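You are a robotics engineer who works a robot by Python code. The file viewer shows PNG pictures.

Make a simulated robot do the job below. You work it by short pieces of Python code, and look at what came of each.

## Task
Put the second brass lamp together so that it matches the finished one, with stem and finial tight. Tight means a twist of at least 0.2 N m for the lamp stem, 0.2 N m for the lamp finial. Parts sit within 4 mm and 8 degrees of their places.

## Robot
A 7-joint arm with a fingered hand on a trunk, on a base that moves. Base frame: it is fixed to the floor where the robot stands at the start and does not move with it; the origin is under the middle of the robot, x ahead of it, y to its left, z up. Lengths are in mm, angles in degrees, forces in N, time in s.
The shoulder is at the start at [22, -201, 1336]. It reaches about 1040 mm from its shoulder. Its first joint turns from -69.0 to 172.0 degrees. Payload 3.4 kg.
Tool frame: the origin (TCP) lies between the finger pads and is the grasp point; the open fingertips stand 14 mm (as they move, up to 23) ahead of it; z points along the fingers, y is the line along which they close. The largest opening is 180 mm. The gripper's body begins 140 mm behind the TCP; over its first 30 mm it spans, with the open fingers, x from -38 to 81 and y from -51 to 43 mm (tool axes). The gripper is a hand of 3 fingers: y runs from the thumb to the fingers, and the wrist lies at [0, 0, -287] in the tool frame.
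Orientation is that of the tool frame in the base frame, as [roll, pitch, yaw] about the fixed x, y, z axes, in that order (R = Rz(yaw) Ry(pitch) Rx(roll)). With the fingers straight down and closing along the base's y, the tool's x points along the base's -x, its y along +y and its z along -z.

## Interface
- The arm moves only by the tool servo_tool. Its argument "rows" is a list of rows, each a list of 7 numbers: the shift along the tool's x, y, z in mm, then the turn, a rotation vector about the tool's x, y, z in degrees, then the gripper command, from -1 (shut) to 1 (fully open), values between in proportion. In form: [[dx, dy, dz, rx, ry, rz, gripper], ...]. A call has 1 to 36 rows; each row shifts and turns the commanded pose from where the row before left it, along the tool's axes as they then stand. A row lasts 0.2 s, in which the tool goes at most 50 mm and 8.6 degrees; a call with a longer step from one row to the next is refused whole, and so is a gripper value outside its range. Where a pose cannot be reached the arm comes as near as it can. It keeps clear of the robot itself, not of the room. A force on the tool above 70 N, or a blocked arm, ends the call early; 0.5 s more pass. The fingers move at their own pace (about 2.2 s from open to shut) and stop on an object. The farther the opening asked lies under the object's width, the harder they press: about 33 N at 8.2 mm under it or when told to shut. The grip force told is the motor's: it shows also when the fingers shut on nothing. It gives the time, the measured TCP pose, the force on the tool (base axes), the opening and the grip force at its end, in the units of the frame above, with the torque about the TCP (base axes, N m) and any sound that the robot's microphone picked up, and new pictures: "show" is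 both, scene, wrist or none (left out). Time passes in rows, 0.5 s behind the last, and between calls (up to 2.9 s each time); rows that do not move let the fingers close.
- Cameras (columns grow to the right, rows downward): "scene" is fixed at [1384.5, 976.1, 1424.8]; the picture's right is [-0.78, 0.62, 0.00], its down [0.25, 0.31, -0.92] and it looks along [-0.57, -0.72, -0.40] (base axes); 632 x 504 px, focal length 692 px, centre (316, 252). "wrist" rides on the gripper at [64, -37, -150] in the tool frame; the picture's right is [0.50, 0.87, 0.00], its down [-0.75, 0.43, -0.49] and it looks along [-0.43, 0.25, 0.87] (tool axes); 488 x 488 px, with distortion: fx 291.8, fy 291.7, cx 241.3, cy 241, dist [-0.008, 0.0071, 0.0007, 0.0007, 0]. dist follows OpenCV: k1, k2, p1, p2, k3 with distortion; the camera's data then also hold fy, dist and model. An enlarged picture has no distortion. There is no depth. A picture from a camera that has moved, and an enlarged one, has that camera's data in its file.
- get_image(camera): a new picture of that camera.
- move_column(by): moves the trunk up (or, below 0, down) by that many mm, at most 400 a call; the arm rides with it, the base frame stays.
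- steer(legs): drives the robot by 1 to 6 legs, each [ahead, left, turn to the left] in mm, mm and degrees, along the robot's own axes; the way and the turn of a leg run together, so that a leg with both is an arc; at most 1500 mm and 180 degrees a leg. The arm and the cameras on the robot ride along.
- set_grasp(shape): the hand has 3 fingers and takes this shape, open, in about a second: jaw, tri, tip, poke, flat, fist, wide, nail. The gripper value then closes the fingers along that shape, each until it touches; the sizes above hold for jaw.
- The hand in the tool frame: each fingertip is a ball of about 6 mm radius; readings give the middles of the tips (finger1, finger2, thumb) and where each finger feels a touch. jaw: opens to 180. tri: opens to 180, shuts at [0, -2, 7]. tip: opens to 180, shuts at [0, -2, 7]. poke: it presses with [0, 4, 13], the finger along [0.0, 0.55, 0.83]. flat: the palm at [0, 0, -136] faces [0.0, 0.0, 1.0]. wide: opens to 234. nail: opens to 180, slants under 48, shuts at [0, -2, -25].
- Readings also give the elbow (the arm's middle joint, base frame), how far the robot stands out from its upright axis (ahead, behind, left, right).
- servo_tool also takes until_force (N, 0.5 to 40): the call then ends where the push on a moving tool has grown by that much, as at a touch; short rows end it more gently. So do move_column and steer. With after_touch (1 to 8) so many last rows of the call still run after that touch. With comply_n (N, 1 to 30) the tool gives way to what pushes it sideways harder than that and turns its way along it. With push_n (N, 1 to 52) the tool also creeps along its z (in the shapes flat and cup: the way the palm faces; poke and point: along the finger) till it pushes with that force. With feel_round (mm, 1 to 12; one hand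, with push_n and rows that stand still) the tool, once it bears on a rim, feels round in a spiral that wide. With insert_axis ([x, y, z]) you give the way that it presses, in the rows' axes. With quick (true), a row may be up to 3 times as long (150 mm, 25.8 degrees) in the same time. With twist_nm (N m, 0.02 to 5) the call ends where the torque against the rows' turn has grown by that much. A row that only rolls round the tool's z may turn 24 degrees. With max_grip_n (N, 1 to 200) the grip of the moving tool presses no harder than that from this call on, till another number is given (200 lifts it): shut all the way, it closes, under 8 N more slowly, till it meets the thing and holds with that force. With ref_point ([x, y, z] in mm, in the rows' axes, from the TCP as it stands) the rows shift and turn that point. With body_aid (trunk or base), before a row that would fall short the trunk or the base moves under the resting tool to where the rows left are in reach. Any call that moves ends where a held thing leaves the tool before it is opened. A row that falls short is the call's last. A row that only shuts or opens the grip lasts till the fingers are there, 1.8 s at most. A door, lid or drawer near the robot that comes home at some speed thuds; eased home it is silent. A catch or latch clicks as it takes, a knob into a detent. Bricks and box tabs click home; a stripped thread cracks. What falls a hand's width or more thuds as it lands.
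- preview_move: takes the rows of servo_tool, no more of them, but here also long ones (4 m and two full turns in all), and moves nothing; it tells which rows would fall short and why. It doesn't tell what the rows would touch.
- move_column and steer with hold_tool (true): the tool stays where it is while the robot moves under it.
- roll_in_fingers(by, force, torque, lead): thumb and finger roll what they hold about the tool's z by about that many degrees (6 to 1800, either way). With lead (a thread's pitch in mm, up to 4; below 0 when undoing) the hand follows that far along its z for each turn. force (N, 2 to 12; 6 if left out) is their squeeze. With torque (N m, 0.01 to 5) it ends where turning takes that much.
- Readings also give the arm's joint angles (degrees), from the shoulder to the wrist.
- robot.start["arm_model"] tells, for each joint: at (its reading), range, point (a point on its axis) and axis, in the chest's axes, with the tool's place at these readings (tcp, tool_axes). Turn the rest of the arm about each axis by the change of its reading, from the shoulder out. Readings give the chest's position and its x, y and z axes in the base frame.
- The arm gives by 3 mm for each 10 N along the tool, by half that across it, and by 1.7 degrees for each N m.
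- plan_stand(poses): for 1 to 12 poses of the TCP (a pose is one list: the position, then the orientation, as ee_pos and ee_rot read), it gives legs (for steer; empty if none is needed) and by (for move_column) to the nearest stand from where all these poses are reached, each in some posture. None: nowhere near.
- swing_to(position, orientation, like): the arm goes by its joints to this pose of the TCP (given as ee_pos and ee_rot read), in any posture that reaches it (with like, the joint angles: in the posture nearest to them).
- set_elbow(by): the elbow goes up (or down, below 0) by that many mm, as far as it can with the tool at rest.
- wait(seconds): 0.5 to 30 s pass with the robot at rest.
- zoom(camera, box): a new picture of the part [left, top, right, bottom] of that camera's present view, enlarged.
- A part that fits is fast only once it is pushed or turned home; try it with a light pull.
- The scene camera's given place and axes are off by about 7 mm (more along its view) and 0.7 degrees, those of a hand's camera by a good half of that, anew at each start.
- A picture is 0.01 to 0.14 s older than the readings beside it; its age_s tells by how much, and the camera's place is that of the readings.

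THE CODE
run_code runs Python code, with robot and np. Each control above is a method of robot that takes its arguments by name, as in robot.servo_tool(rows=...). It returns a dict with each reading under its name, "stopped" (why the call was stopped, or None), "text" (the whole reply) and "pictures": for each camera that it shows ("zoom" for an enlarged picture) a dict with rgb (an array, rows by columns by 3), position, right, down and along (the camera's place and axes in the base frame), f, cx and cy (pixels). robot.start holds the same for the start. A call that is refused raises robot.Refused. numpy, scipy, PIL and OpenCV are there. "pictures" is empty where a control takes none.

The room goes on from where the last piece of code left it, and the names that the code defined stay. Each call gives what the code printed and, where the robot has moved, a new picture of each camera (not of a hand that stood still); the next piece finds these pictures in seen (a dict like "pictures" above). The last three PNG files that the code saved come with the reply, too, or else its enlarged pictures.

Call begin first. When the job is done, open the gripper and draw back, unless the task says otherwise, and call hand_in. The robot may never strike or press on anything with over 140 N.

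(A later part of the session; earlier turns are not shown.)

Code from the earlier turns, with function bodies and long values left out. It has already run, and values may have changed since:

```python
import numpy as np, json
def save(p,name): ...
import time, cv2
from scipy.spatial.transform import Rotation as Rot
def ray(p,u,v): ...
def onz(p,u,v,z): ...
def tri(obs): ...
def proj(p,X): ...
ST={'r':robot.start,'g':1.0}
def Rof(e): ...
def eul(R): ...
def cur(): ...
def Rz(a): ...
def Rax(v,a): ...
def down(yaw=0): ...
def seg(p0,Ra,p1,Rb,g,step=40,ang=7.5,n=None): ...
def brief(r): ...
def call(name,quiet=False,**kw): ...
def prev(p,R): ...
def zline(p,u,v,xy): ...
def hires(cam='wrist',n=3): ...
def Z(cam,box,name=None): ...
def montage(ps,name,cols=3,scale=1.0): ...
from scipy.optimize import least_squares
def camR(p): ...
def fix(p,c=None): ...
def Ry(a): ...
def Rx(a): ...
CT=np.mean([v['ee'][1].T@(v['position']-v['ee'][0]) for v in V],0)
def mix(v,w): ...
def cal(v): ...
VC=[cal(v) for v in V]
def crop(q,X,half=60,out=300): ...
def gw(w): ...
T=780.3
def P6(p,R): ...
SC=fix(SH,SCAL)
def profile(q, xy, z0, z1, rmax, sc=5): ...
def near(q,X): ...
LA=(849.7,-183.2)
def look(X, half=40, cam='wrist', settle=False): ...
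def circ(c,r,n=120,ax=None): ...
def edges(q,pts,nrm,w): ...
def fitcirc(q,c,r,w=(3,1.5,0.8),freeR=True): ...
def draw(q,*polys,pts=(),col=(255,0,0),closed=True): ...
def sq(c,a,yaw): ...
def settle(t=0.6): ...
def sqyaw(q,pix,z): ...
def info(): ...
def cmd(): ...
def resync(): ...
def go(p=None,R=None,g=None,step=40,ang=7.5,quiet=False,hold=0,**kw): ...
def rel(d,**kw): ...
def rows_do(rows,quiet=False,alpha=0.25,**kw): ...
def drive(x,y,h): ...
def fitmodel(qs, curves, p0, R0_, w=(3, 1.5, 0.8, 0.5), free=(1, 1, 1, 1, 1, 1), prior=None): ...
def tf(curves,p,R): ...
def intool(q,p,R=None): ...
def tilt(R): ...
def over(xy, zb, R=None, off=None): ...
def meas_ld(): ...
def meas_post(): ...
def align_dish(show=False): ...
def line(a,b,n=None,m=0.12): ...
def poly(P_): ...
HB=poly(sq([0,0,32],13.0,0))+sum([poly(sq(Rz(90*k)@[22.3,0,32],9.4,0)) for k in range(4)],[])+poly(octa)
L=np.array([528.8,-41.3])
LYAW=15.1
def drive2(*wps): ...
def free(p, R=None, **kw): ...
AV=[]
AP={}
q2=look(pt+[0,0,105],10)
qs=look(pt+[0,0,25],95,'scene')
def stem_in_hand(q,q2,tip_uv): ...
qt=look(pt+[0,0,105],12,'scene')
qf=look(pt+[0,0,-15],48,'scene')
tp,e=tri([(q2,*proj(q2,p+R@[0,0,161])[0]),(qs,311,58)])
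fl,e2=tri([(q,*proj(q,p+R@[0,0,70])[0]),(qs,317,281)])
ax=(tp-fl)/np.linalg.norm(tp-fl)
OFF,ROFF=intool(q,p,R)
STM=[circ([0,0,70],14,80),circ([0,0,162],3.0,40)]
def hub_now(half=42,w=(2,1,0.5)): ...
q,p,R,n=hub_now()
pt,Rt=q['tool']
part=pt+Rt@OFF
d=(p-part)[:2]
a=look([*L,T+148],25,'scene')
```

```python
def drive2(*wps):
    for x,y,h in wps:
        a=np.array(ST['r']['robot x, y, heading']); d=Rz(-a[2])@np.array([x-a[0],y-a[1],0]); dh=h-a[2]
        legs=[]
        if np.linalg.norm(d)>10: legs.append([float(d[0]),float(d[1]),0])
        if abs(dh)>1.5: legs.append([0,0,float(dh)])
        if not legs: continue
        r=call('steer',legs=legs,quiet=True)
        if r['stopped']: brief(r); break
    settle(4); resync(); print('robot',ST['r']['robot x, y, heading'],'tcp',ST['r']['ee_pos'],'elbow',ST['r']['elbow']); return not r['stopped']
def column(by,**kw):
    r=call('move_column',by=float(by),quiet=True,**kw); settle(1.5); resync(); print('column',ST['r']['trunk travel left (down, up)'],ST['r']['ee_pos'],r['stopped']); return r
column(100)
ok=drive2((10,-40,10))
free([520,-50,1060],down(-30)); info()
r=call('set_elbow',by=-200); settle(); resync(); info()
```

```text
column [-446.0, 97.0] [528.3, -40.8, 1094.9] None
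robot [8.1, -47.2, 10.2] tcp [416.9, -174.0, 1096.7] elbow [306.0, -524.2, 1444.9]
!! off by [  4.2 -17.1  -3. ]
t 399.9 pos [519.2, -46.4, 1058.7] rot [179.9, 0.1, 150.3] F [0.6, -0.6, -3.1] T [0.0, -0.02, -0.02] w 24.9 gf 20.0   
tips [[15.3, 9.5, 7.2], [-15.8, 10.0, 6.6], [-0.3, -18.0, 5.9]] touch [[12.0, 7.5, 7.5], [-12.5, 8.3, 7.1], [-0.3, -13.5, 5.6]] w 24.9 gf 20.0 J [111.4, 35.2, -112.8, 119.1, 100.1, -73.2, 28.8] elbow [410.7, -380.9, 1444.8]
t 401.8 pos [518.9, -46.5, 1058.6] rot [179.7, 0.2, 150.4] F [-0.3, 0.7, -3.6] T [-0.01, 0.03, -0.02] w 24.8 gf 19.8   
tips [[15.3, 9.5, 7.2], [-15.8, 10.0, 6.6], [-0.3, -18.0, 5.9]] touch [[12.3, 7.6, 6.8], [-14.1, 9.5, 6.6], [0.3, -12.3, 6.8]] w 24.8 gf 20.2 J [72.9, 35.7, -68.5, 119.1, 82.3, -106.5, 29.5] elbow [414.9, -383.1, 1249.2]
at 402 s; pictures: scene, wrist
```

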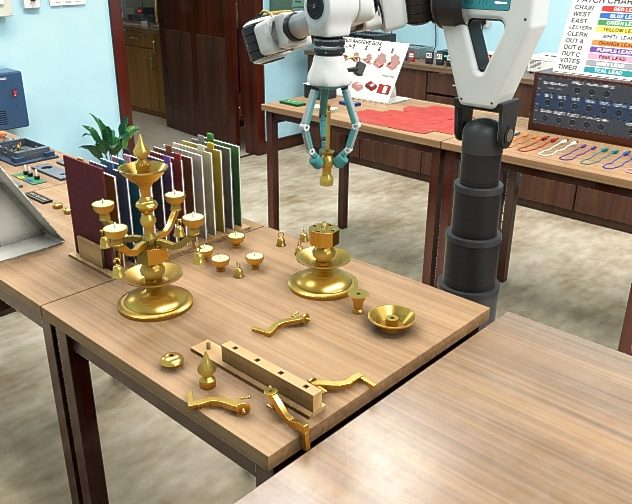

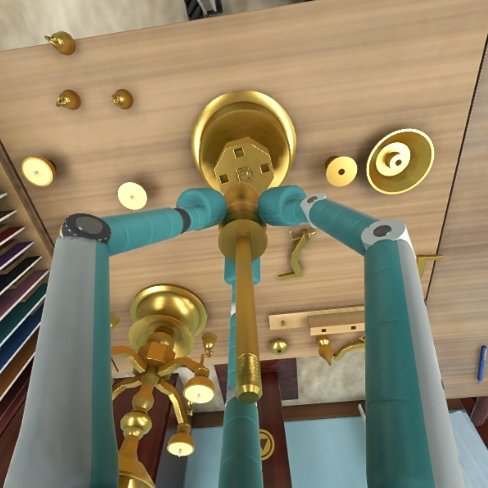

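```python
Rt=down(-30); free(over(L,T+175,Rt),Rt,step=25); free(over(L,T+153,Rt),Rt,step=5); settle(1.5); brief(ST['r'])
pt,Rt=cur(); q=look(pt+[0,0,15],22); q2=look(pt+[2,2,107],12); qt=look(pt+[0,0,105],12,'scene'); qf=look(pt+[0,0,-25],52,'scene')
pt,Rt=q['tool']; p,R,n=fitmodel([q,q2,qt,qf],STM,pt+Rt@OFF,Rt@ROFF,w=(1.5,0.8,0.5),free=(1,1,1,1,1,0)); print(intool(q,p)[0].round(2),tilt(R),n)
qh,ph,Rh,n=hub_now(); d=(ph-p)[:2]; print(ph,n,p,d)
montage([draw(x,*tf(STM+[circ([0,0,0],14)],p,R),circ([*ph[:2],T+145],3)) for x in (q,q2,qt,qf)],'z1.png',cols=4,scale=0.7)
```

```text
t 405.8 pos [529.0, -41.2, 1011.0] rot [-179.9, 0.0, 149.8] F [-0.1, -0.6, -3.8] T [-0.02, -0.03, 0.0] w 24.8 gf 20.0   
t 407.9 pos [526.6, -40.1, 991.2] rot [-180.0, -0.1, 150.3] F [-0.5, 0.2, -2.7] T [-0.01, -0.02, 0.0] w 24.8 gf 19.7   
t 409.4 pos [526.7, -40.2, 991.2] rot [-180.0, -0.1, 150.3] F [0.1, -0.1, -2.6] T [0.03, 0.01, 0.02] w 24.9 gf 19.5   
[-1.09  0.66 56.45] [0.1 0.8] (147, 150)
[529.31085421 -40.8669738  879.3       ] (150, 192) [527.89504467 -40.31518166 934.60272336] [ 1.41580955 -0.55179214]
at 409 s; pictures: scene, wrist, z1.png
```

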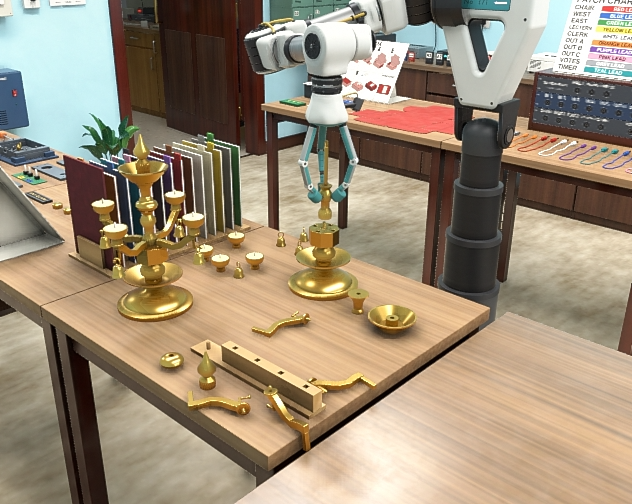

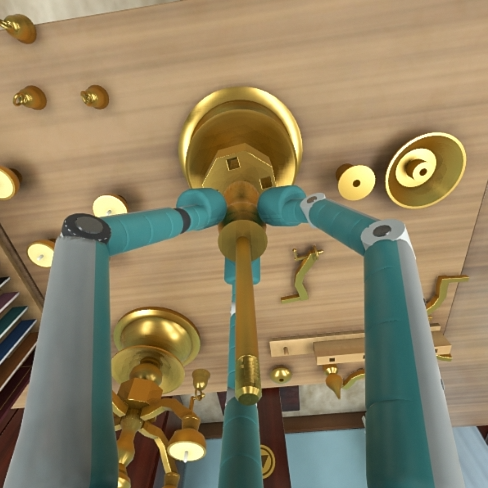

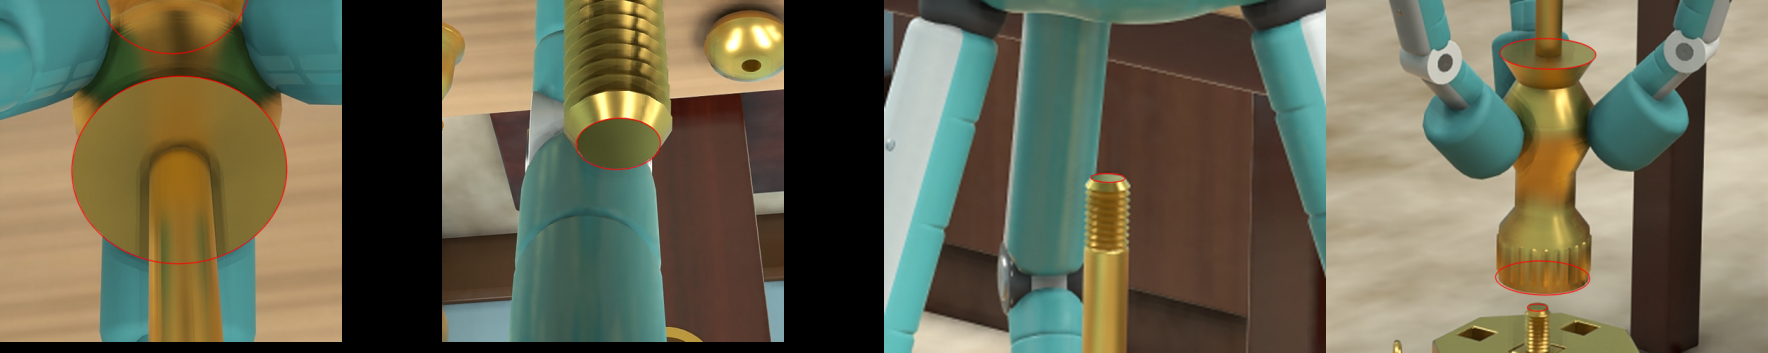

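```python
OFF,ROFF=intool(q,p,R)
rel([d[0],d[1],0],hold=1,quiet=True); rel([0,0,-6],step=2,quiet=True); settle()
qh,ph,Rh,n=hub_now(); pt,Rt=qh['tool']; d=(ph-pt-Rt@OFF)[:2]; print(d,n)
if np.linalg.norm(d)>0.4: rel([d[0],d[1],0],hold=1,quiet=True)
r=rel([0,0,-16],step=0.7,until_force=3.5); r=call('wait',seconds=0.6); print('bottom',cur()[0][2]-OFF[2]-T)
save(look([*L,T+160],40,'scene'),'z1.png')
```

```text
[0.84419855 0.35526643] (143, 177)
t 416.3 pos [528.9, -42.3, 971.8] rot [179.9, -0.1, 150.3] F [0.1, -1.7, -1.3] T [0.03, 0.03, 0.01] w 24.4 gf 19.6 STOP: stopped in row 19: the force on the tool changed by as much as was asked; the commanded pose now lies on the row's line, as far along as the tool got 
t 416.9 pos [529.0, -42.1, 971.8] rot [-180.0, -0.1, 150.3] F [-1.4, -2.7, -2.5] T [0.0, 0.02, -0.01] w 24.4 gf 20.0   
bottom 135.05253885691513
at 417 s; pictures: scene, wrist, z1.png
```

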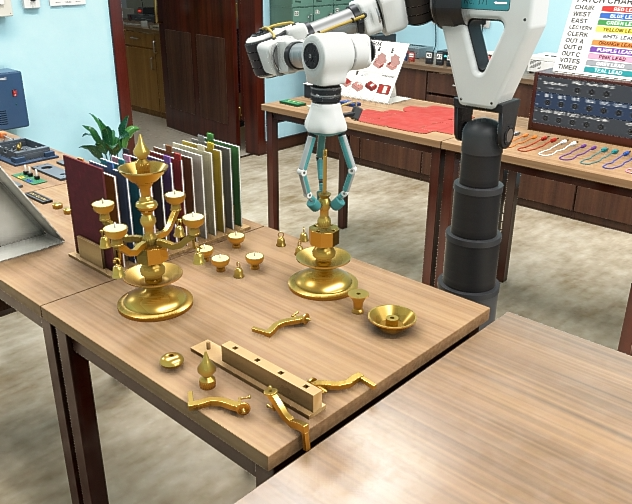

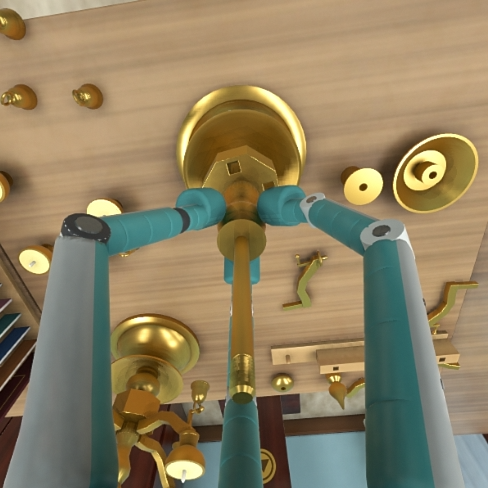

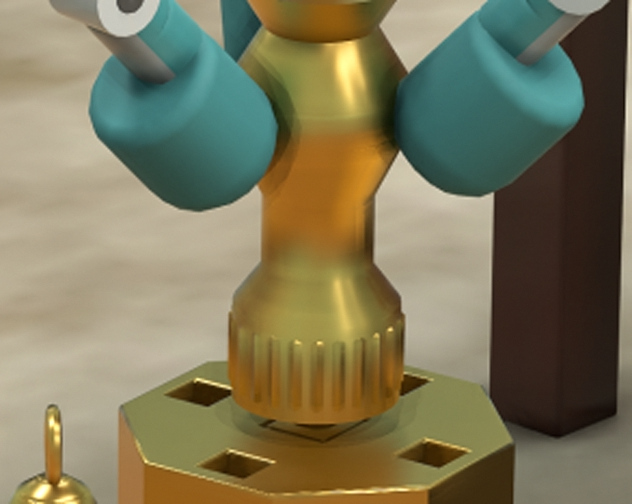

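```python
rel([-0.3,-0.5,0],hold=1,quiet=True)
def stem_z():
    qf=look([*L,T+170],45,'scene'); p,R,n=fitmodel(qf,[circ([0,0,70],14,80)],[*L,T+133],np.eye(3),w=(3,1.5,0.7),free=(0,1,1,0,0,0)); return p[2]-T,n,qf
print(stem_z()[:2])
r=call('roll_in_fingers',by=360,force=7,torque=0.12,lead=1.25); print(r['text']); settle()
z,n,qf=stem_z(); print(z,n); save(qf,'z1.png')
```

```text
(np.float64(131.84016568277275), (15, 21))
t 444.9 pos [529.0, -42.1, 971.3] rot [-179.9, -0.3, 150.2] F [0.2, -0.7, 0.6] T [-0.03, -0.04, 0.02] w 36.4 gf 0.1   
time_s: 444.9
ee_pos: [529.0, -42.1, 971.3]
ee_rot: [-179.9, -0.3, 150.2]
contact_force: [0.2, -0.7, 0.6]
mean force: [0.47, -0.57, -0.28]
ft_torque: [-0.03, -0.04, 0.02]
width: 36.4
grasp_force: 0.1
shape: tip
fingertips: [[20.8, 11.7, 6.9], [-20.9, 12.8, 8.4], [0.8, -24.7, 6.8]]
joint angles: [60.8, 33.2, -67.7, 114.6, 69.5, -104.3, 23.9]
elbow: [393.1, -374.1, 1183.9]
trunk travel left (down, up): [-445.0, 97.0]
robot x, y, heading: [8.8, -44.8, 10.2]
stands out: [586.0, 280.0, 267.0, 469.0]
chest position: [15.0, -52.1, 1339.6]
chest axes: [[0.9843, 0.1763, -0.0081], [-0.1763, 0.9843, 0.0035], [0.0085, -0.002, 1.0]]
stops so far: 1
fingers rolled: 360.0
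strokes: 4
134.97071515684547 (48, 51)
at 446 s; pictures: scene, wrist, z1.png
```

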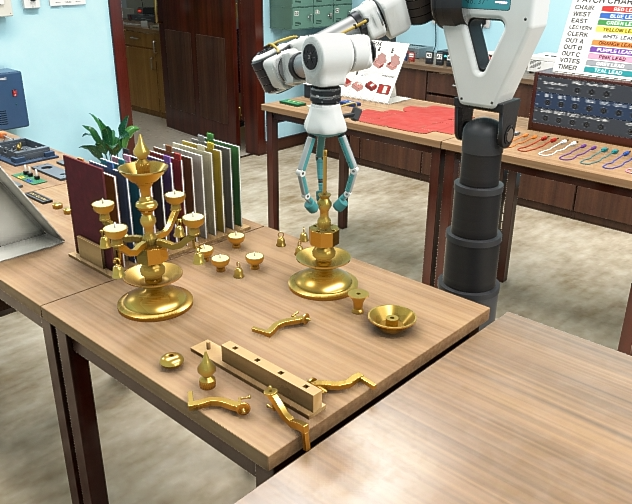

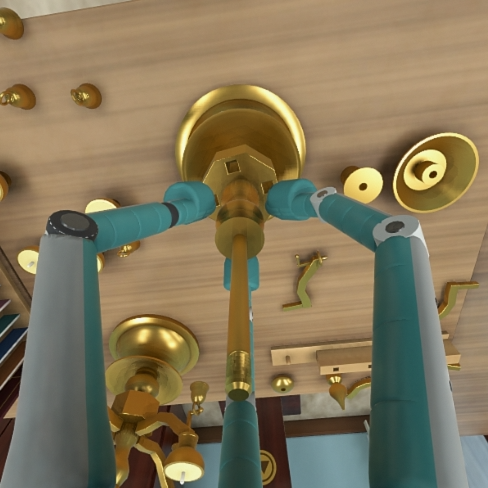

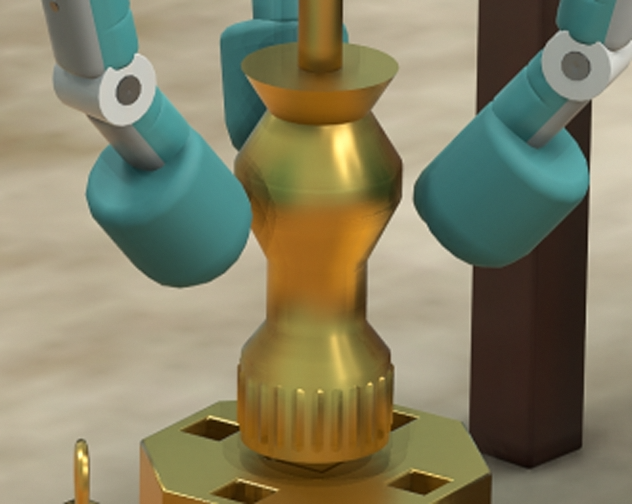

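```python
def stem_z(z0=134):
    qf=look([*L,T+170],45,'scene'); p,R,n=fitmodel(qf,[circ([0,0,70],14,80)],[*L,T+z0],np.eye(3),w=(2,1,0.6),free=(0,1,1,0,0,0)); return round(p[2]-T,2),n,qf
def tail(r): print(' | '.join(l for l in r['text'].split('\n') if l.split(':')[0] not in ('time_s','ee_pos','ee_rot','contact_force','ft_torque','width','grasp_force','shape','fingertips','elbow','trunk travel left (down, up)','robot x, y, heading','stands out','chest position','chest axes','touch')))
r=call('roll_in_fingers',by=720,force=7,torque=0.12,lead=1.25); tail(r); settle(); resync()
z,n,qf=stem_z(133); print(z,n); save(qf,'z1.png')
```

```text
t 495.8 pos [528.2, -42.5, 967.5] rot [-179.3, -0.6, 149.8] F [0.0, 0.4, 0.2] T [-0.01, 0.0, -0.01] w 36.6 gf 0.1   
mean force: [-0.09, 0.34, -0.44] | joint angles: [59.2, 32.5, -66.0, 114.0, 68.8, -105.8, 23.5] | stops so far: 1 | fingers rolled: 720.0 | strokes: 6
132.48 (50, 51)
at 496 s; pictures: scene, wrist, z1.png
```

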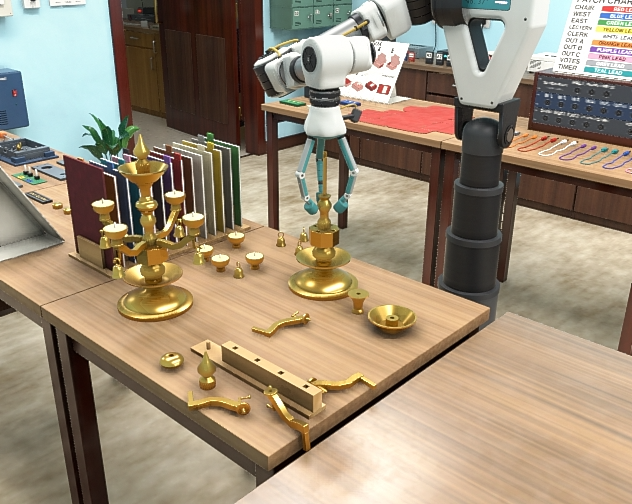

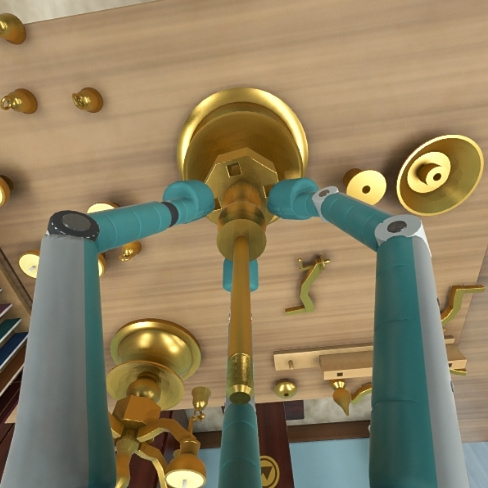

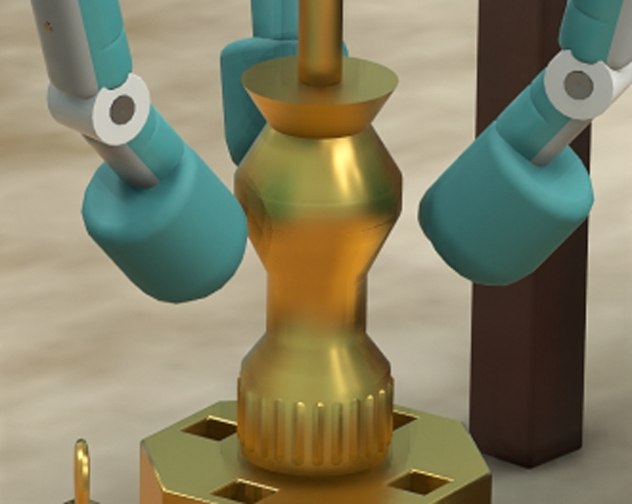

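```python
r=call('roll_in_fingers',by=900,force=7,torque=0.12,lead=1.25); tail(r); settle(); resync()
z,n,qf=stem_z(131.5); print(z,n); save(qf,'z1.png')
```

```text
t 534.5 pos [528.0, -41.6, 965.0] rot [-179.2, 0.3, 62.3] F [0.1, -0.5, -0.2] T [0.02, -0.03, -0.03] w 34.6 gf 0.1 STOP: the twist at the wrist rose to the torque asked for 
mean force: [0.07, -0.07, 0.08] | joint angles: [51.7, 28.7, -57.1, 113.6, 62.8, -112.4, 107.7] | stops so far: 1 | fingers rolled: 449.0 | strokes: 5 | stopped: the twist at the wrist rose to the torque asked for
131.16 (48, 50)
at 535 s; pictures: scene, wrist, z1.png
```

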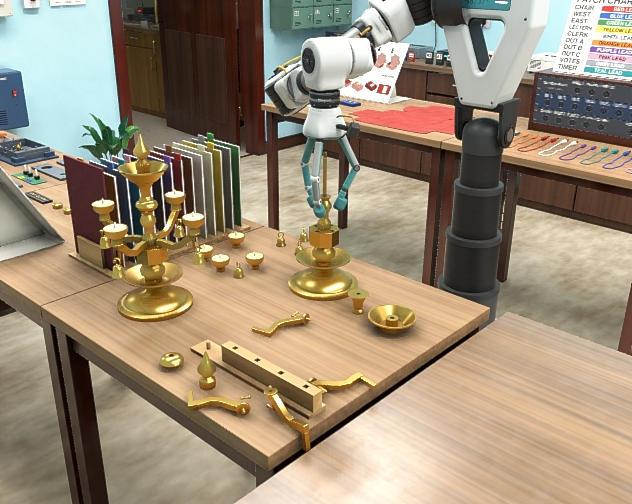

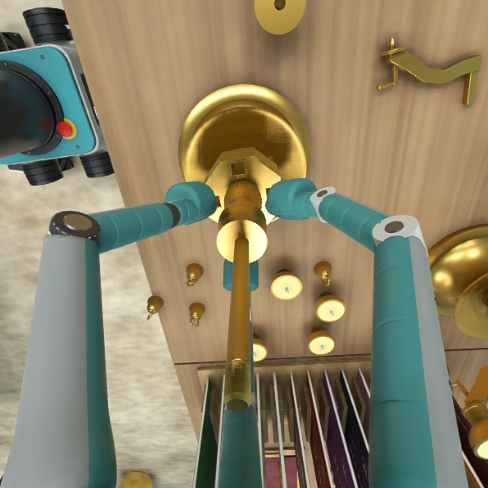

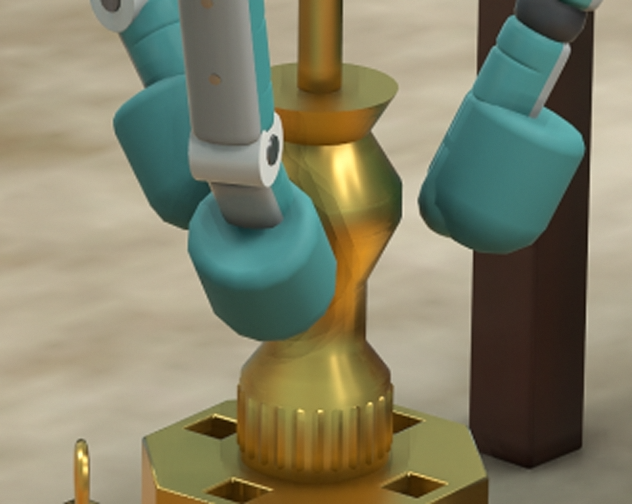

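```python
go(g=gw(45),quiet=True)
free([*L,T+131+48.5+7],down(0),ang=15); 
q=look([*L,T+201],22); c=fitcirc(q,[*L,T+201.2],14,w=(2,1,0.5)); d=c[0][:2]-q['tool'][0][:2]; print(c,d)
rel([d[0],d[1],0],hold=1,quiet=True)
r=go(g=-1,hold=3,max_grip_n=40); info()
def twist_steps(goal,step=3,nmax=25):
    for i in range(nmax):
        r=rows_do([[0,0,0,0,0,step/2,-1]]*2+[[0,0,0,0,0,0,-1]],quiet=True,alpha=0)
        print(i,'yaw',r['ee_rot'][2],'Tz',r['ft_torque'][2],'F',r['contact_force'],'gf',r['grasp_force'],'w',r['width'],r.get('sound',''))
        if r['ft_torque'][2]>=goal or r['stopped']: break
twist_steps(0.33,nmax=14)
```

```text
t 538.5 pos [528.7, -41.2, 966.1] rot [-179.9, -0.1, -179.9] F [-0.5, 1.2, 0.1] T [-0.01, -0.02, -0.02] w 44.2 gf 0.0   
(array([528.11, -41.29, 981.5 ]), np.float64(13.85), 94) [-0.03420656  0.28565683]
t 540.8 pos [528.5, -42.0, 966.1] rot [-180.0, -0.1, -179.9] F [1.3, -1.6, 0.7] T [0.03, 0.03, 0.03] w 26.1 gf 32.9   
tips [[15.7, 8.6, 7.1], [-14.8, 10.1, 7.6], [-0.4, -17.4, 5.4]] touch [[12.9, 6.6, 7.0], [-12.6, 8.0, 7.3], [0.3, -14.5, 6.4]] w 26.1 gf 32.9 J [68.7, 35.8, -78.1, 115.0, 73.5, -96.5, -3.5] elbow [406.3, -384.9, 1223.6]
0 yaw 177.5 Tz 0.14 F [0.1, -2.6, -0.4] gf 32.5 w 26.1 
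1 yaw 174.4 Tz 0.18 F [0.9, -2.4, -0.5] gf 33.2 w 26.6 
2 yaw 171.5 Tz 0.16 F [0.7, -1.1, 0.2] gf 32.9 w 26.6 
3 yaw 168.5 Tz 0.22 F [0.9, -1.1, 0.4] gf 32.8 w 26.6 
4 yaw 165.6 Tz 0.22 F [0.1, -1.1, -1.5] gf 33.0 w 26.5 
5 yaw 162.5 Tz 0.25 F [-0.5, -1.6, -0.8] gf 33.4 w 26.5 
6 yaw 159.5 Tz 0.25 F [0.6, -1.8, -0.1] gf 33.2 w 26.5 
7 yaw 156.5 Tz 0.29 F [1.7, -1.7, 0.4] gf 32.9 w 26.5 
8 yaw 153.5 Tz 0.25 F [1.5, -2.3, 0.5] gf 32.3 w 26.5 
9 yaw 150.8 Tz 0.26 F [0.5, -1.5, -0.7] gf 33.6 w 26.4 
10 yaw 147.9 Tz 0.32 F [0.1, -1.9, 0.3] gf 33.0 w 26.4 
11 yaw 144.6 Tz 0.3 F [-1.2, -0.4, -0.6] gf 33.7 w 26.3 
12 yaw 141.6 Tz 0.33 F [-2.6, 0.2, 0.0] gf 33.0 w 26.5
at 551 s; pictures: scene, wrist, 514_zoom.png
```

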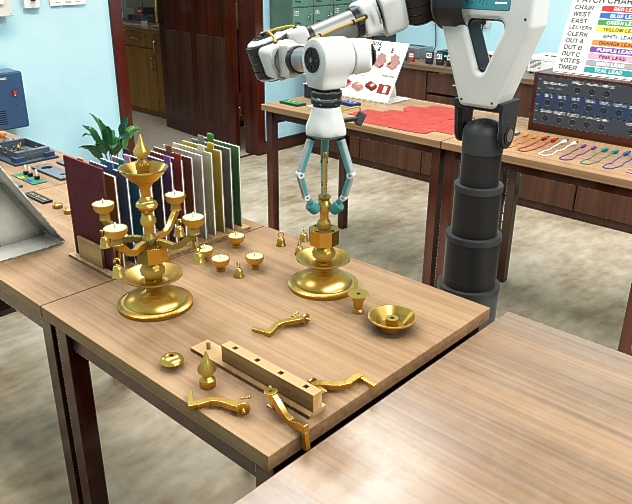

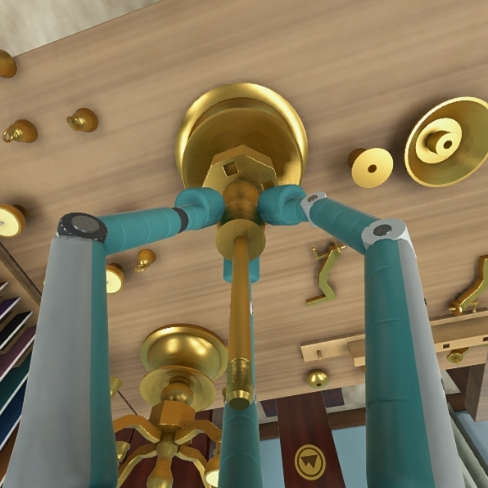

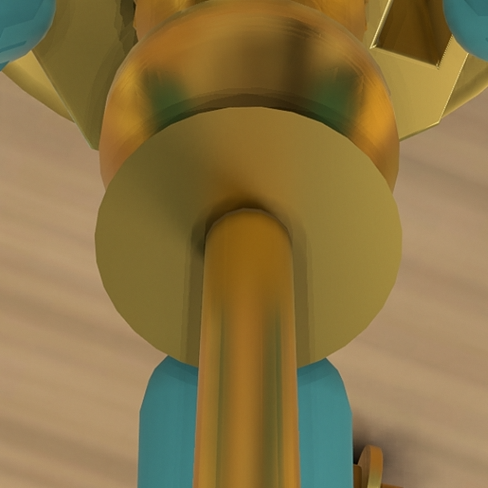

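```python
twist_steps(0.5,nmax=2)
print(np.mean([call('wait',seconds=0.5,quiet=True)['ft_torque'][2] for i in range(5)]))
go(g=gw(60),hold=2,quiet=True); rel([0,0,150],step=10,until_force=5); settle()
qh,ph,Rh,n=hub_now(); print(ph,eul(Rh),n); save(draw(qh,*tf(HB,ph,Rh)),'z1.png')
```

```text
0 yaw 138.7 Tz 0.32 F [-3.4, 1.5, 0.2] gf 33.2 w 26.5 
1 yaw 136.0 Tz 0.31 F [-1.9, 1.6, 0.4] gf 33.6 w 26.3 
0.302
t 563.6 pos [528.7, -40.5, 1117.1] rot [179.8, 0.1, 135.3] F [-0.1, 0.4, 0.6] T [0.01, 0.0, -0.05] w 60.5 gf 0.1   
[528.74526141 -41.42508692 879.3       ] [ 0.          0.         11.84537402] (183, 282)
at 564 s; pictures: scene, wrist, z1.png
```

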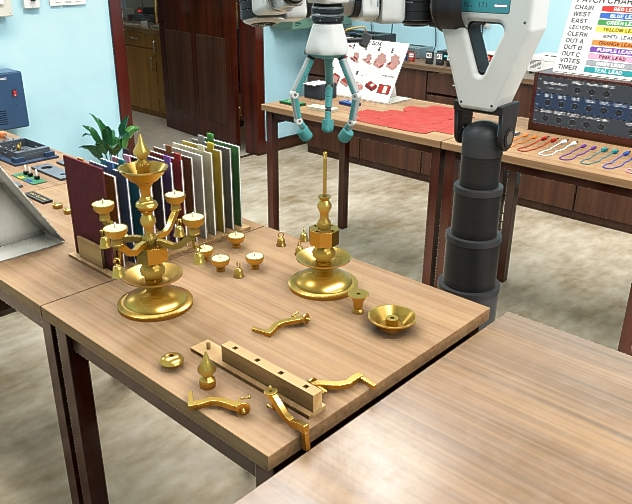

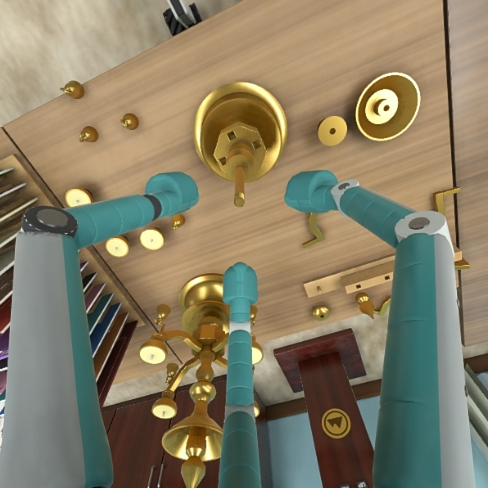

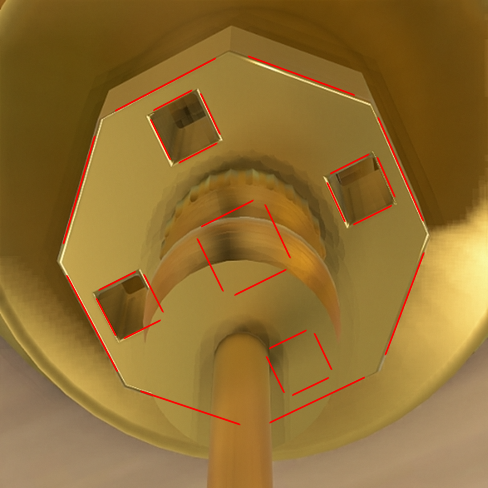

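```python
HB2=HB[4:]
p,R,n=fitmodel(qh,HB2,ph,Rh,w=(1,0.5),free=(1,1,0,0,0,1)); print(p,eul(R),n); LYAW=float(eul(R)[2]); L=np.array([528.7,-41.3])
print('book top',tri([(SC,240.3*5,147.5*5),(VC[0],178,325)]),tri([(SC,240.3*5,147.5*5),(VC[0],400,287)]))
b=onz(SC,241*5,229*5,T+8); print(b,zline(SC,240.3*5,147.5*5,b[:2])); b=onz(SC,110*5,273*5,T+8); print(b,zline(SC,102*5,166*5,b[:2]))
AM=robot.start['arm_model']; AMp=np.array(AM['point']); AMa=np.array(AM['axis']); AMa/=np.linalg.norm(AMa,axis=1)[:,None]; AM0=np.array(AM['at']); AMr=np.array(AM['range'])
TA=np.array(AM['tool_axes']).T
def fk(qj,ch):
    Rc,pc=ch; R=np.eye(3); t=np.zeros(3); pts=[]
    for i in range(7):
        pts.append(R@AMp[i]+t)
        Ri=Rot.from_rotvec(AMa[i]*np.radians(qj[i]-AM0[i])).as_matrix()
        t=R@(AMp[i]-Ri@AMp[i])+t; R=R@Ri
    return Rc@(R@np.array(AM['tcp'])+t)+pc,Rc@R@TA,np.array(pts)@Rc.T+pc
def chest(): r=ST['r']; return np.array(r['chest axes']).T,np.array(r['chest position'])
for ch in [chest(),(chest()[0].T,chest()[1])]:
    p,R,pts=fk(ST['r']['joint angles'],ch); print(p.round(1),eul(R).round(1),pts[3].round())
print(ST['r']['ee_pos'],ST['r']['ee_rot'],ST['r']['elbow'],ST['r']['chest axes'],ST['r']['robot x, y, heading'])
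```

```text
[528.75614324 -41.43297821 879.3       ] [ 0.         0.        11.8411924] (168, 268)
book top (array([ 484.10752103, -418.9786139 ,  997.74207509]), [2.52, 2.52]) (array([ 467.85158402, -388.37517076,  990.97917246]), [29.72, 29.72])
[ 495.16991156 -408.13140339  788.3       ] [ 490.54563896 -405.12044486 1000.37539655]
[ 866.87654051 -364.12740704  788.3       ] [ 858.05222684 -360.60954404 1029.47419852]
[ 525.7  -32.6 1118.9] [180.    0.4 135.4] [ 427. -380. 1336.]
[ 504.2 -212.7 1128.9] [179.3   1.3 115.1] [ 287. -502. 1345.]
[528.8, -40.5, 1116.7] [179.8, 0.1, 135.3] [426.4, -382.6, 1333.9] [[0.9843, 0.1763, -0.0092], [-0.1763, 0.9843, 0.0036], [0.0096, -0.0019, 1.0]] [8.8, -44.8, 10.2]
at 564 s; pictures: none, as the robot has not moved
```

```python
def chest_at(x,y,h,z): return Rz(h),np.array([x,y,z])+Rz(h)@np.array([5,-8,0])
def ik(p,R,ch,q0,wreg=0.02):
    def f(qj):
        a,b,_=fk(qj,ch); return np.r_[a-p,np.degrees(Rot.from_matrix(b.T@R).as_rotvec())*5,wreg*(qj-q0)]
    q0=np.clip(q0,AMr[:,0]+3.1,AMr[:,1]-3.1)
    s=least_squares(f,q0,bounds=(AMr[:,0]+3,AMr[:,1]-3),max_nfev=40); return s.x,np.linalg.norm(s.fun[:6])
def cyl_d(X,c,r,z0,z1):
    dr=np.linalg.norm(X[:,:2]-np.array(c),axis=1)-r; dz=np.maximum(z0-X[:,2],X[:,2]-z1)
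    return np.where((dr<0)&(dz<0),np.maximum(dr,dz),np.hypot(np.maximum(dr,0),np.maximum(dz,0)))
def box_d(X,c,yaw,h):
    Y=np.abs((X-np.array(c))@Rz(yaw))-np.array(h); return np.linalg.norm(np.maximum(Y,0),axis=1)+np.minimum(Y.max(1),0)
def obst(X):
    return {'fin':np.minimum(cyl_d(X,LA,125,T,T+215),cyl_d(X,LA,48,T,T+350)),'lamp':np.minimum(cyl_d(X,L,75,T,T+70),np.minimum(cyl_d(X,L,33,T,T+132),cyl_d(X,L,16,T,T+295))),
     'books':box_d(X,(690,-490,900),8,(205,104,130)),'table':box_d(X,(690,200,T-20+40),8.5,(315,1200,20))}
def body(qj,ch):
    p,R,pts=fk(qj,ch); X=[];r=[]
    for a,b,ra,rb in [(pts[1],pts[3],60,60),(pts[3],pts[5],60,50),(pts[5],p-R[:,2]*170,55,50)]:
        for t in np.linspace(0,1,8): X.append(a+t*(b-a)); r.append(ra+t*(rb-ra))
    X.append(p+R@np.array([72,-42,-165])); r.append(25)
    return np.array(X),np.array(r)
def clear(qj,ch):
    X,r=body(qj,ch); d={k:(v-r).min() for k,v in obst(X).items()}; k=min(d,key=d.get); return round(d[k]),k
rng=np.random.default_rng(0)
def sols(p,R,ch,n=10):
    out=[]
    for i in range(n):
        q0=np.array([75,35,-80,100,80,-80,0])+rng.normal(0,1,7)*np.array([35,25,40,20,70,40,100])
        qj,e=ik(p,R,ch,q0)
        if e<2: out.append((clear(qj,ch),int(np.min(np.minimum(qj-AMr[:,0],AMr[:,1]-qj))),qj.round()))
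    return sorted(out,key=lambda s:-min(s[0][0],3*s[1]))
# arm frame: origin at the peg's axis on the hub top, X outward, Z up
a17=np.radians(17); yt=np.array([np.sin(a17),0,-np.cos(a17)]); zt=np.array([0,-1.,0]); RG=np.stack([np.cross(yt,zt),yt,zt],1)
PG=np.array([39.5,7,1.5])
def armpose(k,h=0):
    Rh=Rz(LYAW+90*k); return np.array([*L,T+131+h])+Rh@np.array([22.3,0,0]),Rh
def toolfor(pa,Ra): return pa+Ra@PG,Ra@RG
t0=time.time()
for k,stands in [(0,[(0,300,0,1240),(0,250,20,1240),(40,200,0,1140),(0,400,-20,1240)]),(1,[(0,0,10,1340),(-100,0,0,1240),(-100,150,0,1240)]),(2,[(0,-40,10,1340),(0,-40,10,1240),(-50,-40,0,1240)])]:
    p,R=toolfor(*armpose(k,15))
    for s_ in stands: print(k,s_,sols(p,R,chest_at(*s_),8)[:2])
print(time.time()-t0)
```

```text
0 (0, 300, 0, 1240) [((44, 'table'), 3, array([ 17., -20.,  -2.,  90.,  74.,  81.,  88.])), ((45, 'table'), 3, array([ 26.,   7., -33.,  91., 104., 112.,  88.]))]
0 (0, 250, 20, 1240) [((40, 'table'), 3, array([ 15., -20.,  14., 101.,  70.,  81.,  87.])), ((28, 'table'), 3, array([  15.,    9.,  -16.,   79.,  -78., -112.,  -75.]))]
0 (40, 200, 0, 1140) [((-9, 'table'), 5, array([ 19., -17., -24., 101.,  75., 100.,  72.])), ((-14, 'table'), 3, array([  26.,   -8.,  -33.,   78.,  -88., -112.,  -88.]))]
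0 (0, 400, -20, 1240) [((53, 'table'), 17, array([ 33.,  -1., -39.,  78., 109.,  98.,  93.])), ((53, 'table'), 3, array([  48.,    7.,  -80.,   60.,  -31., -112.,  -54.]))]
1 (0, 0, 10, 1340) [((73, 'table'), 27, array([  34.,   37., -105.,  102.,  -64.,  -88.,  -44.])), ((73, 'table'), 43, array([ 14.,  36., -78., 101., -76., -71., -50.]))]
1 (-100, 0, 0, 1240) [((73, 'table'), 40, array([ 38.,  33., -89., 104., -56., -66., -57.])), ((73, 'table'), 40, array([ 42.,  33., -93., 104., -55., -68., -55.]))]
1 (-100, 150, 0, 1240) [((73, 'table'), 35, array([  53.,   54., -106.,  109.,  -59.,  -64.,  -36.])), ((73, 'table'), 18, array([  70.,   50., -129.,  110.,  -54.,  -74.,  -29.]))]
2 (0, -40, 10, 1340) [((-13, 'books'), 7, array([ 31.,  50., -54.,  78., 156., -72.,  86.])), ((-13, 'books'), 9, array([ 30.,  50., -52.,  78., 155., -72.,  87.]))]
2 (0, -40, 10, 1240) [((-17, 'books'), 48, array([  30.,   57.,  -63.,   86.,  -16.,   67., -103.])), ((-22, 'books'), 3, array([ 36.,  60., -55.,  93., 161., -65.,  93.]))]
2 (-50, -40, 0, 1240) [((10, 'books'), 22, array([ 27.,  23., -14.,  81., 118., -93., 120.])), ((2, 'books'), 37, array([ 44.,  39., -69.,  66., -22.,  77., -97.]))]
13.362752437591553
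at 564 s; pictures: none, as the robot has not moved
```

```python
for k,stands in [(0,[(-100,400,-20,1240),(-100,400,-20,1180),(-80,450,-10,1240),(-100,500,-30,1240),(-60,350,0,1200),(-100,550,-45,1280)]),(2,[(-120,-40,0,1240),(-100,60,0,1240),(-60,80,0,1300),(-80,0,-20,1240),(0,60,10,1300),(-60,120,-15,1240)])]:
    p,R=toolfor(*armpose(k,15))
    for s_ in stands: print(k,s_,sols(p,R,chest_at(*s_),8)[:2])
```

```text
0 (-100, 400, -20, 1240) [((53, 'table'), 10, array([  64.,  -13., -127.,   22.,   22.,  -94.,  -39.])), ((53, 'table'), 10, array([  65.,  -13., -129.,   23.,   25.,  -94.,  -38.]))]
0 (-100, 400, -20, 1180) [((53, 'table'), 11, array([  78.,   -6., -131.,   46.,   32., -104.,  -35.])), ((53, 'table'), 11, array([  78.,   -6., -131.,   46.,   31., -104.,  -35.]))]
0 (-80, 450, -10, 1240) [((53, 'table'), 9, array([  56.,   15.,  -87.,   49.,  -15., -105.,  -47.])), ((53, 'table'), 8, array([  79.,   11., -139.,   61.,   38., -105.,  -21.]))]
0 (-100, 500, -30, 1240) []
0 (-60, 350, 0, 1200) [((51, 'table'), 3, array([  39.,   14.,  -50.,   64.,  -50., -112.,  -67.]))]
0 (-100, 550, -45, 1280) []
2 (-120, -40, 0, 1240) [((10, 'books'), 28, array([  55.,   30.,  -83.,   45.,  -12.,   86., -102.])), ((10, 'books'), 29, array([  56.,   30.,  -84.,   45.,  -11.,   86., -102.]))]
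2 (-100, 60, 0, 1240) [((10, 'books'), 21, array([  61.,   39., -100.,   46.,    1.,   93., -109.])), ((10, 'books'), 22, array([  64.,   39., -109.,   47.,    7.,   93., -112.]))]
2 (-60, 80, 0, 1300) [((10, 'books'), 20, array([  64.,   39., -122.,   48.,   16.,   94., -123.])), ((10, 'books'), 4, array([ 53.,  40., -68.,  49., 159., -95.,  87.]))]
2 (-80, 0, -20, 1240) [((10, 'books'), 6, array([  72.,    5., -141.,   33.,   32.,   98., -115.])), ((10, 'books'), 17, array([  68.,    6., -126.,   29.,   18.,   98., -111.]))]
2 (0, 60, 10, 1300) [((10, 'books'), 3, array([  83.,   49., -144.,   67., -149.,  -88.,   52.])), ((3, 'books'), 3, array([ 30.,  60., -51.,  77., 161., -81.,  86.]))]
2 (-60, 120, -15, 1240) [((10, 'books'), 5, array([  63.,   19., -106.,   23.,    0.,  109., -109.])), ((10, 'books'), 7, array([  68.,   20., -125.,   28.,   16.,  107., -113.]))]
at 564 s; pictures: none, as the robot has not moved
```

```python
free([600,60,1120],down(-60),g=1); column(-150)
def camover(X,h,yaw):
    R=down(yaw); return np.array([X[0],X[1],X[2]+h])-R@CT,R
p,R=camover([708,48,T+10],215,-60); print(p); r=prev(p,R)
free([p[0],p[1],1000],R); free(p,R,step=20); info()
A1=look([708,48,T+10],62); A2=look([742,45,T+9],30); A3=look([675,55,T+12],32)
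montage([A1,A2,A3],'z1.png')
```

```text
t 566.2 pos [600.2, 58.6, 1120.9] rot [179.9, 0.2, 119.9] F [-0.6, -0.5, 0.5] T [-0.02, 0.02, -0.03] w 179.3 gf 0.1   
column [-296.0, 247.0] [598.7, 60.9, 969.8] None
[772.1345268   10.6099574  854.78629272]
every row is in reach
fingertips at the last pose, as now bent (base frame): [[774.0, 105.0, 848.0], [857.0, -38.0, 849.0], [690.0, -38.0, 848.0]]
t 573.0 pos [772.9, 8.4, 1001.0] rot [179.6, 0.0, 120.1] F [-0.2, 0.2, -0.9] T [0.01, 0.0, 0.0] w 179.3 gf 0.1   
t 575.9 pos [771.0, 10.7, 855.3] rot [179.7, 0.0, 120.1] F [0.1, 0.1, 0.7] T [-0.01, 0.02, -0.04] w 179.3 gf 0.1   
tips [[83.0, 47.9, 6.4], [-83.1, 47.9, 7.0], [0.0, -96.0, 6.8]] touch None w 179.3 gf 0.1 J [87.1, 10.0, -81.9, 52.4, 79.8, -90.8, 21.8] elbow [467.8, -207.1, 1143.6]
at 576 s; pictures: scene, wrist, z1.png
```

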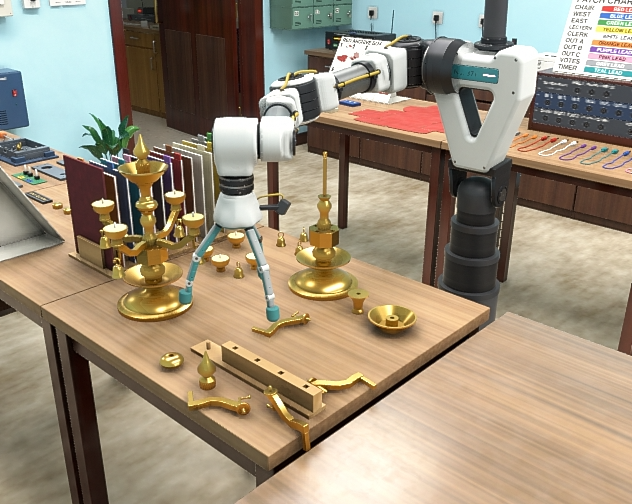

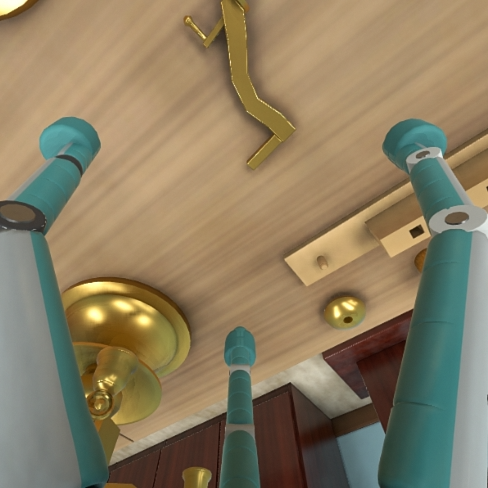

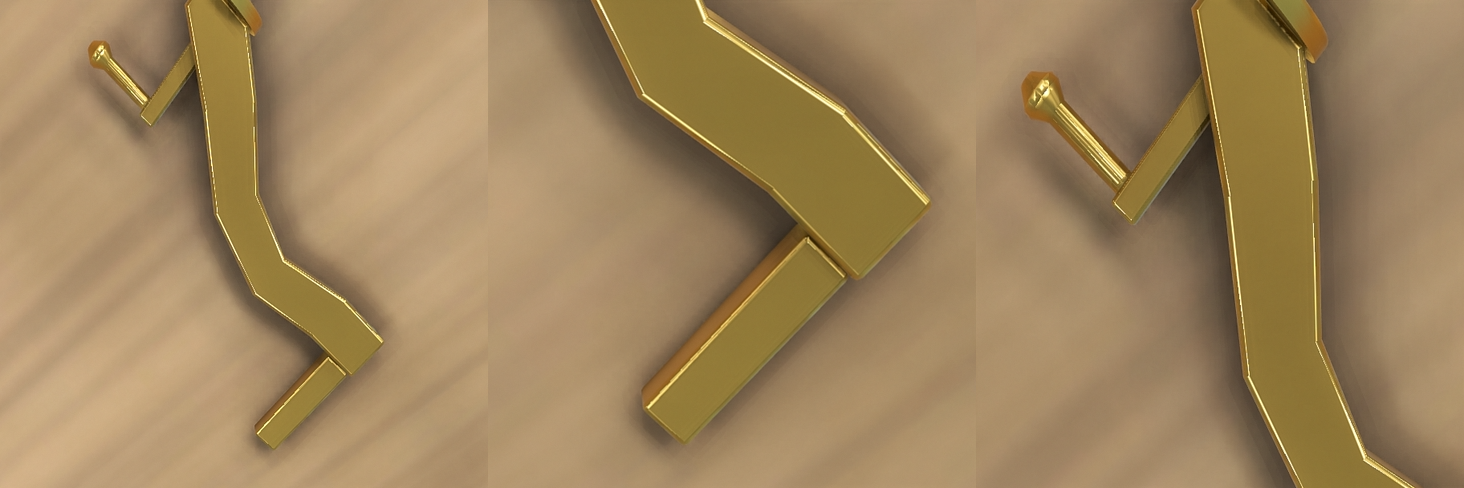

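```python
def onplane(q,u,v,c,n):
    o,d=ray(q,u,v); return o+d*((c-o)@n)/(d@n)
c0=np.array([752,62,T+10.0]); nn=np.array([0.069,0.0,0.9976]); nn/=np.linalg.norm(nn)
W={}
for n,(a,b) in dict(A=(931,203),B=(846,109),C=(708,20),H=(641,98),I=(772,191),J=(859,280)).items(): W[n]=onplane(A2,a-488,b,c0,nn)
for n,(a,b) in dict(M=(807,234),N=(847,276),L=(686,444),K=(644,407)).items(): W[n]=onplane(A2,a-488,b,c0-nn*0.8,nn)
for n,(a,b) in dict(C2=(1368,458),D=(1323,341),D2=(1318,181),E=(1306,47),F=(1195,10),G=(1246,378),G2=(1225,195)).items(): W[n]=onplane(A3,a-976,b,c0,nn)
for n,(a,b) in dict(h1=(1114,203),h2=(1134,222),h3=(1204,108),h4=(1210,130)).items(): W[n]=onplane(A3,a-976,b,c0-nn*3.5,nn)
for n,(a,b) in dict(ball=(1042,97),hp=(1121,183)).items(): W[n]=onplane(A3,a-976,b,c0-nn*5,nn)
Zd=(W['M']+W['N']-W['K']-W['L']); Zd/=np.linalg.norm(Zd); Ra=np.stack([np.cross(nn,Zd),nn,Zd],1)
O=(W['M']+W['N'])/2; O=O+Zd*((W['J']-O)@Zd); O=O+nn*((c0-O)@nn-5)
for n in W: print(n,(Ra.T@(W[n]-O)).round(1))
for n in ['pin','ball']: print(n,(Ra.T@(AP[n]-O)).round(1))
```

```text
A [-4.7  5.  12.1]
B [10.8  5.  12.4]
C [29.4  5.   8.1]
H [29.4  5.  -3.1]
I [10.6  5.   0. ]
J [-4.9  5.   0. ]
M [ 3.7  4.2 -0.6]
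N [-3.7  4.2 -0.7]
L [ -3.7   4.2 -29.6]
K [  3.7   4.2 -29.7]
C2 [29.3  5.   8.3]
D [44.3  5.  14.5]
D2 [57.4  5.  27.4]
E [68.1  5.  36.5]
F [80.7  5.  29.7]
G [49.2  5.   3.9]
G2 [65.4  5.  17.9]
h1 [75.9  1.5  7.1]
h2 [72.6  1.5  7.3]
h3 [73.7  1.5 23.1]
h4 [71.6  1.5 21.9]
ball [90.1  0.   9.7]
hp [76.7  0.   9.5]
pin [76.8  0.2 48. ]
ball [90.1 -0.5  9.8]
at 576 s; pictures: none, as the robot has not moved
```

```python
TOP=[(-4.8,12.2),(10.8,12.3),(29.4,8.2),(44.3,14.5),(57.4,27.2),(68.1,36.3)]; BOT=[(-4.8,0),(10.6,0),(29.4,-3.1),(49.2,3.9),(65.4,17.9),(80.7,29.7)]
def armface(y):
    s=np.sign(y); c=[]
    for P_ in (TOP,BOT): c+=[line([a[0],y,a[1]],[b[0],y,b[1]]) for a,b in zip(P_[:-1],P_[1:])]
    c+=[line([-4.8,y,0],[-4.8,y,12.2])]
    yp=4*s; c+=[line([-3.9,yp,0],[-3.9,yp,-30],30),line([3.9,yp,0],[3.9,yp,-30],30),line([-3.9,yp,-29.9],[3.9,yp,-29.9],10)]
    return c
AF=armface(5); SEAT=[circ([78,0,38],11,60),circ([78,0,35],11,60)]
pa,Ra,n=fitmodel([A1,A2,A3]+AV,AF,O,Ra,w=(1.5,1,0.6)); print(pa.round(2),eul(Ra).round(1),Ra[:,1].round(3),n)
montage([draw(x,*tf(AF,pa,Ra),*tf(SEAT,pa,Ra),closed=False,pts=[pa+Ra@[90.1,0,9.7],pa+Ra@[78,0,48]]) for x in [A1]+AV[:3]],'z1.png',cols=4)
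```

```text
[748.71  55.22 785.65] [  87.7   -2.8 -162.4] [ 0.059 -0.024  0.998] (919, 1574)
at 576 s; pictures: z1.png
```

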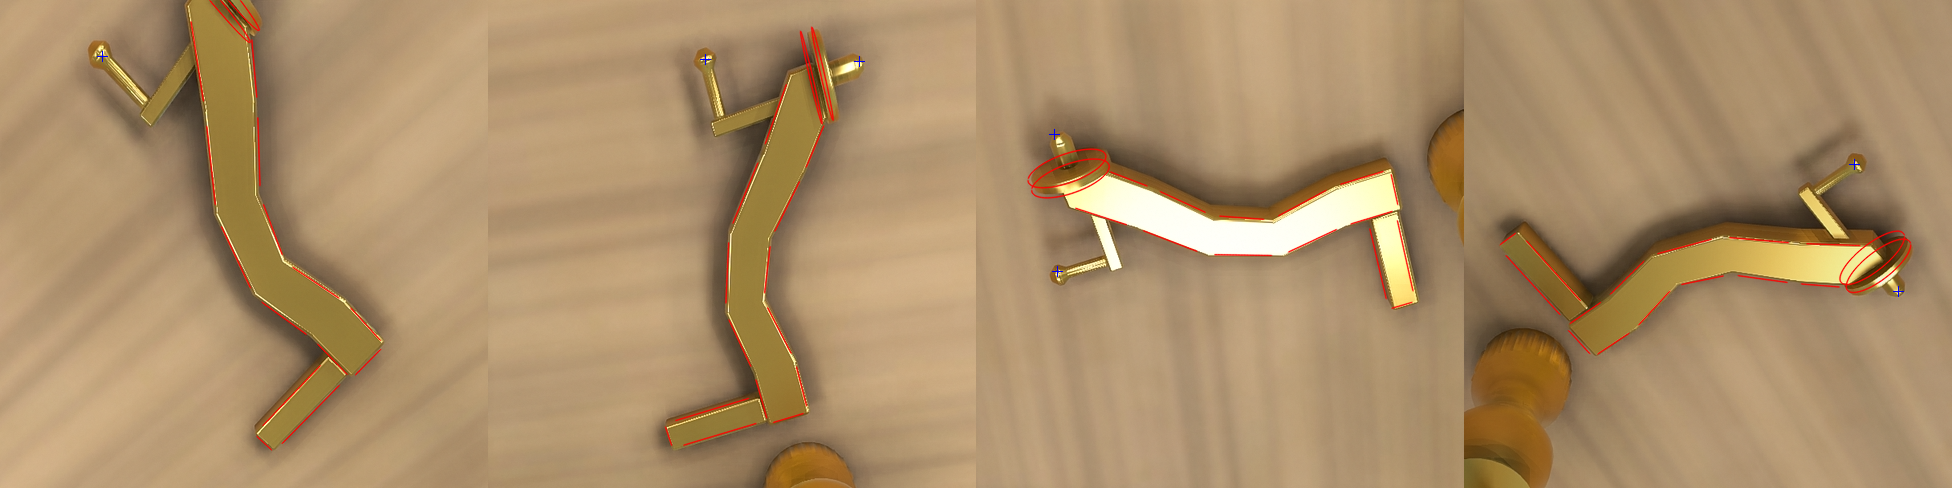

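```python
a20=np.radians(20); yt=np.array([np.sin(a20),0,-np.cos(a20)]); zt=np.array([0,-1.,0]); RG=np.stack([np.cross(yt,zt),yt,zt],1); PG=np.array([38.5,7,2.6])
pg,Rg=toolfor(pa,Ra); print(pg,eul(Rg))
free([712,48,900],down(-120),g=gw(30)); r=prev(pg,Rg)
if 'every row' in r['text']:
    free(pg+[0,0,45],Rg); info()
    q=look(pa+Ra@[38,5,5],62)
    pa2,Ra2,n=fitmodel(q,AF,pa,Ra,w=(2,1,0.6),free=(1,1,0,0,1,0)); print(pa2-pa,eul(Ra2),n)
    save(draw(q,*tf(AF,pa2,Ra2),closed=False),'z1.png')
```

```text
[711.69034908  45.90677558 794.64987414] [-178.76741718    3.46494199   -2.43270194]
t 579.3 pos [713.0, 47.9, 899.9] rot [179.7, 0.0, 60.2] F [0.0, 0.0, -0.1] T [0.01, 0.0, 0.01] w 29.1 gf 0.1   
every row is in reach
fingertips at the last pose, as now bent (base frame): [[729.0, 35.0, 787.0], [693.0, 37.0, 789.0], [712.0, 67.0, 789.0]]
t 582.2 pos [713.1, 46.2, 840.3] rot [-178.6, 3.7, -2.7] F [-0.6, 0.0, -0.5] T [0.0, 0.0, 0.01] w 29.1 gf 0.0   
tips [[17.4, 10.3, 7.3], [-18.3, 9.4, 6.8], [0.5, -21.6, 7.2]] touch None w 29.1 gf 0.0 J [80.4, 11.5, -73.3, 64.1, 75.3, -96.5, 152.8] elbow [463.5, -218.9, 1108.8]
[0.07199776 0.85863553 0.        ] [  87.6804832    -2.85438695 -162.90376498] (125, 233)
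at 582 s; pictures: scene, wrist, z1.png
```

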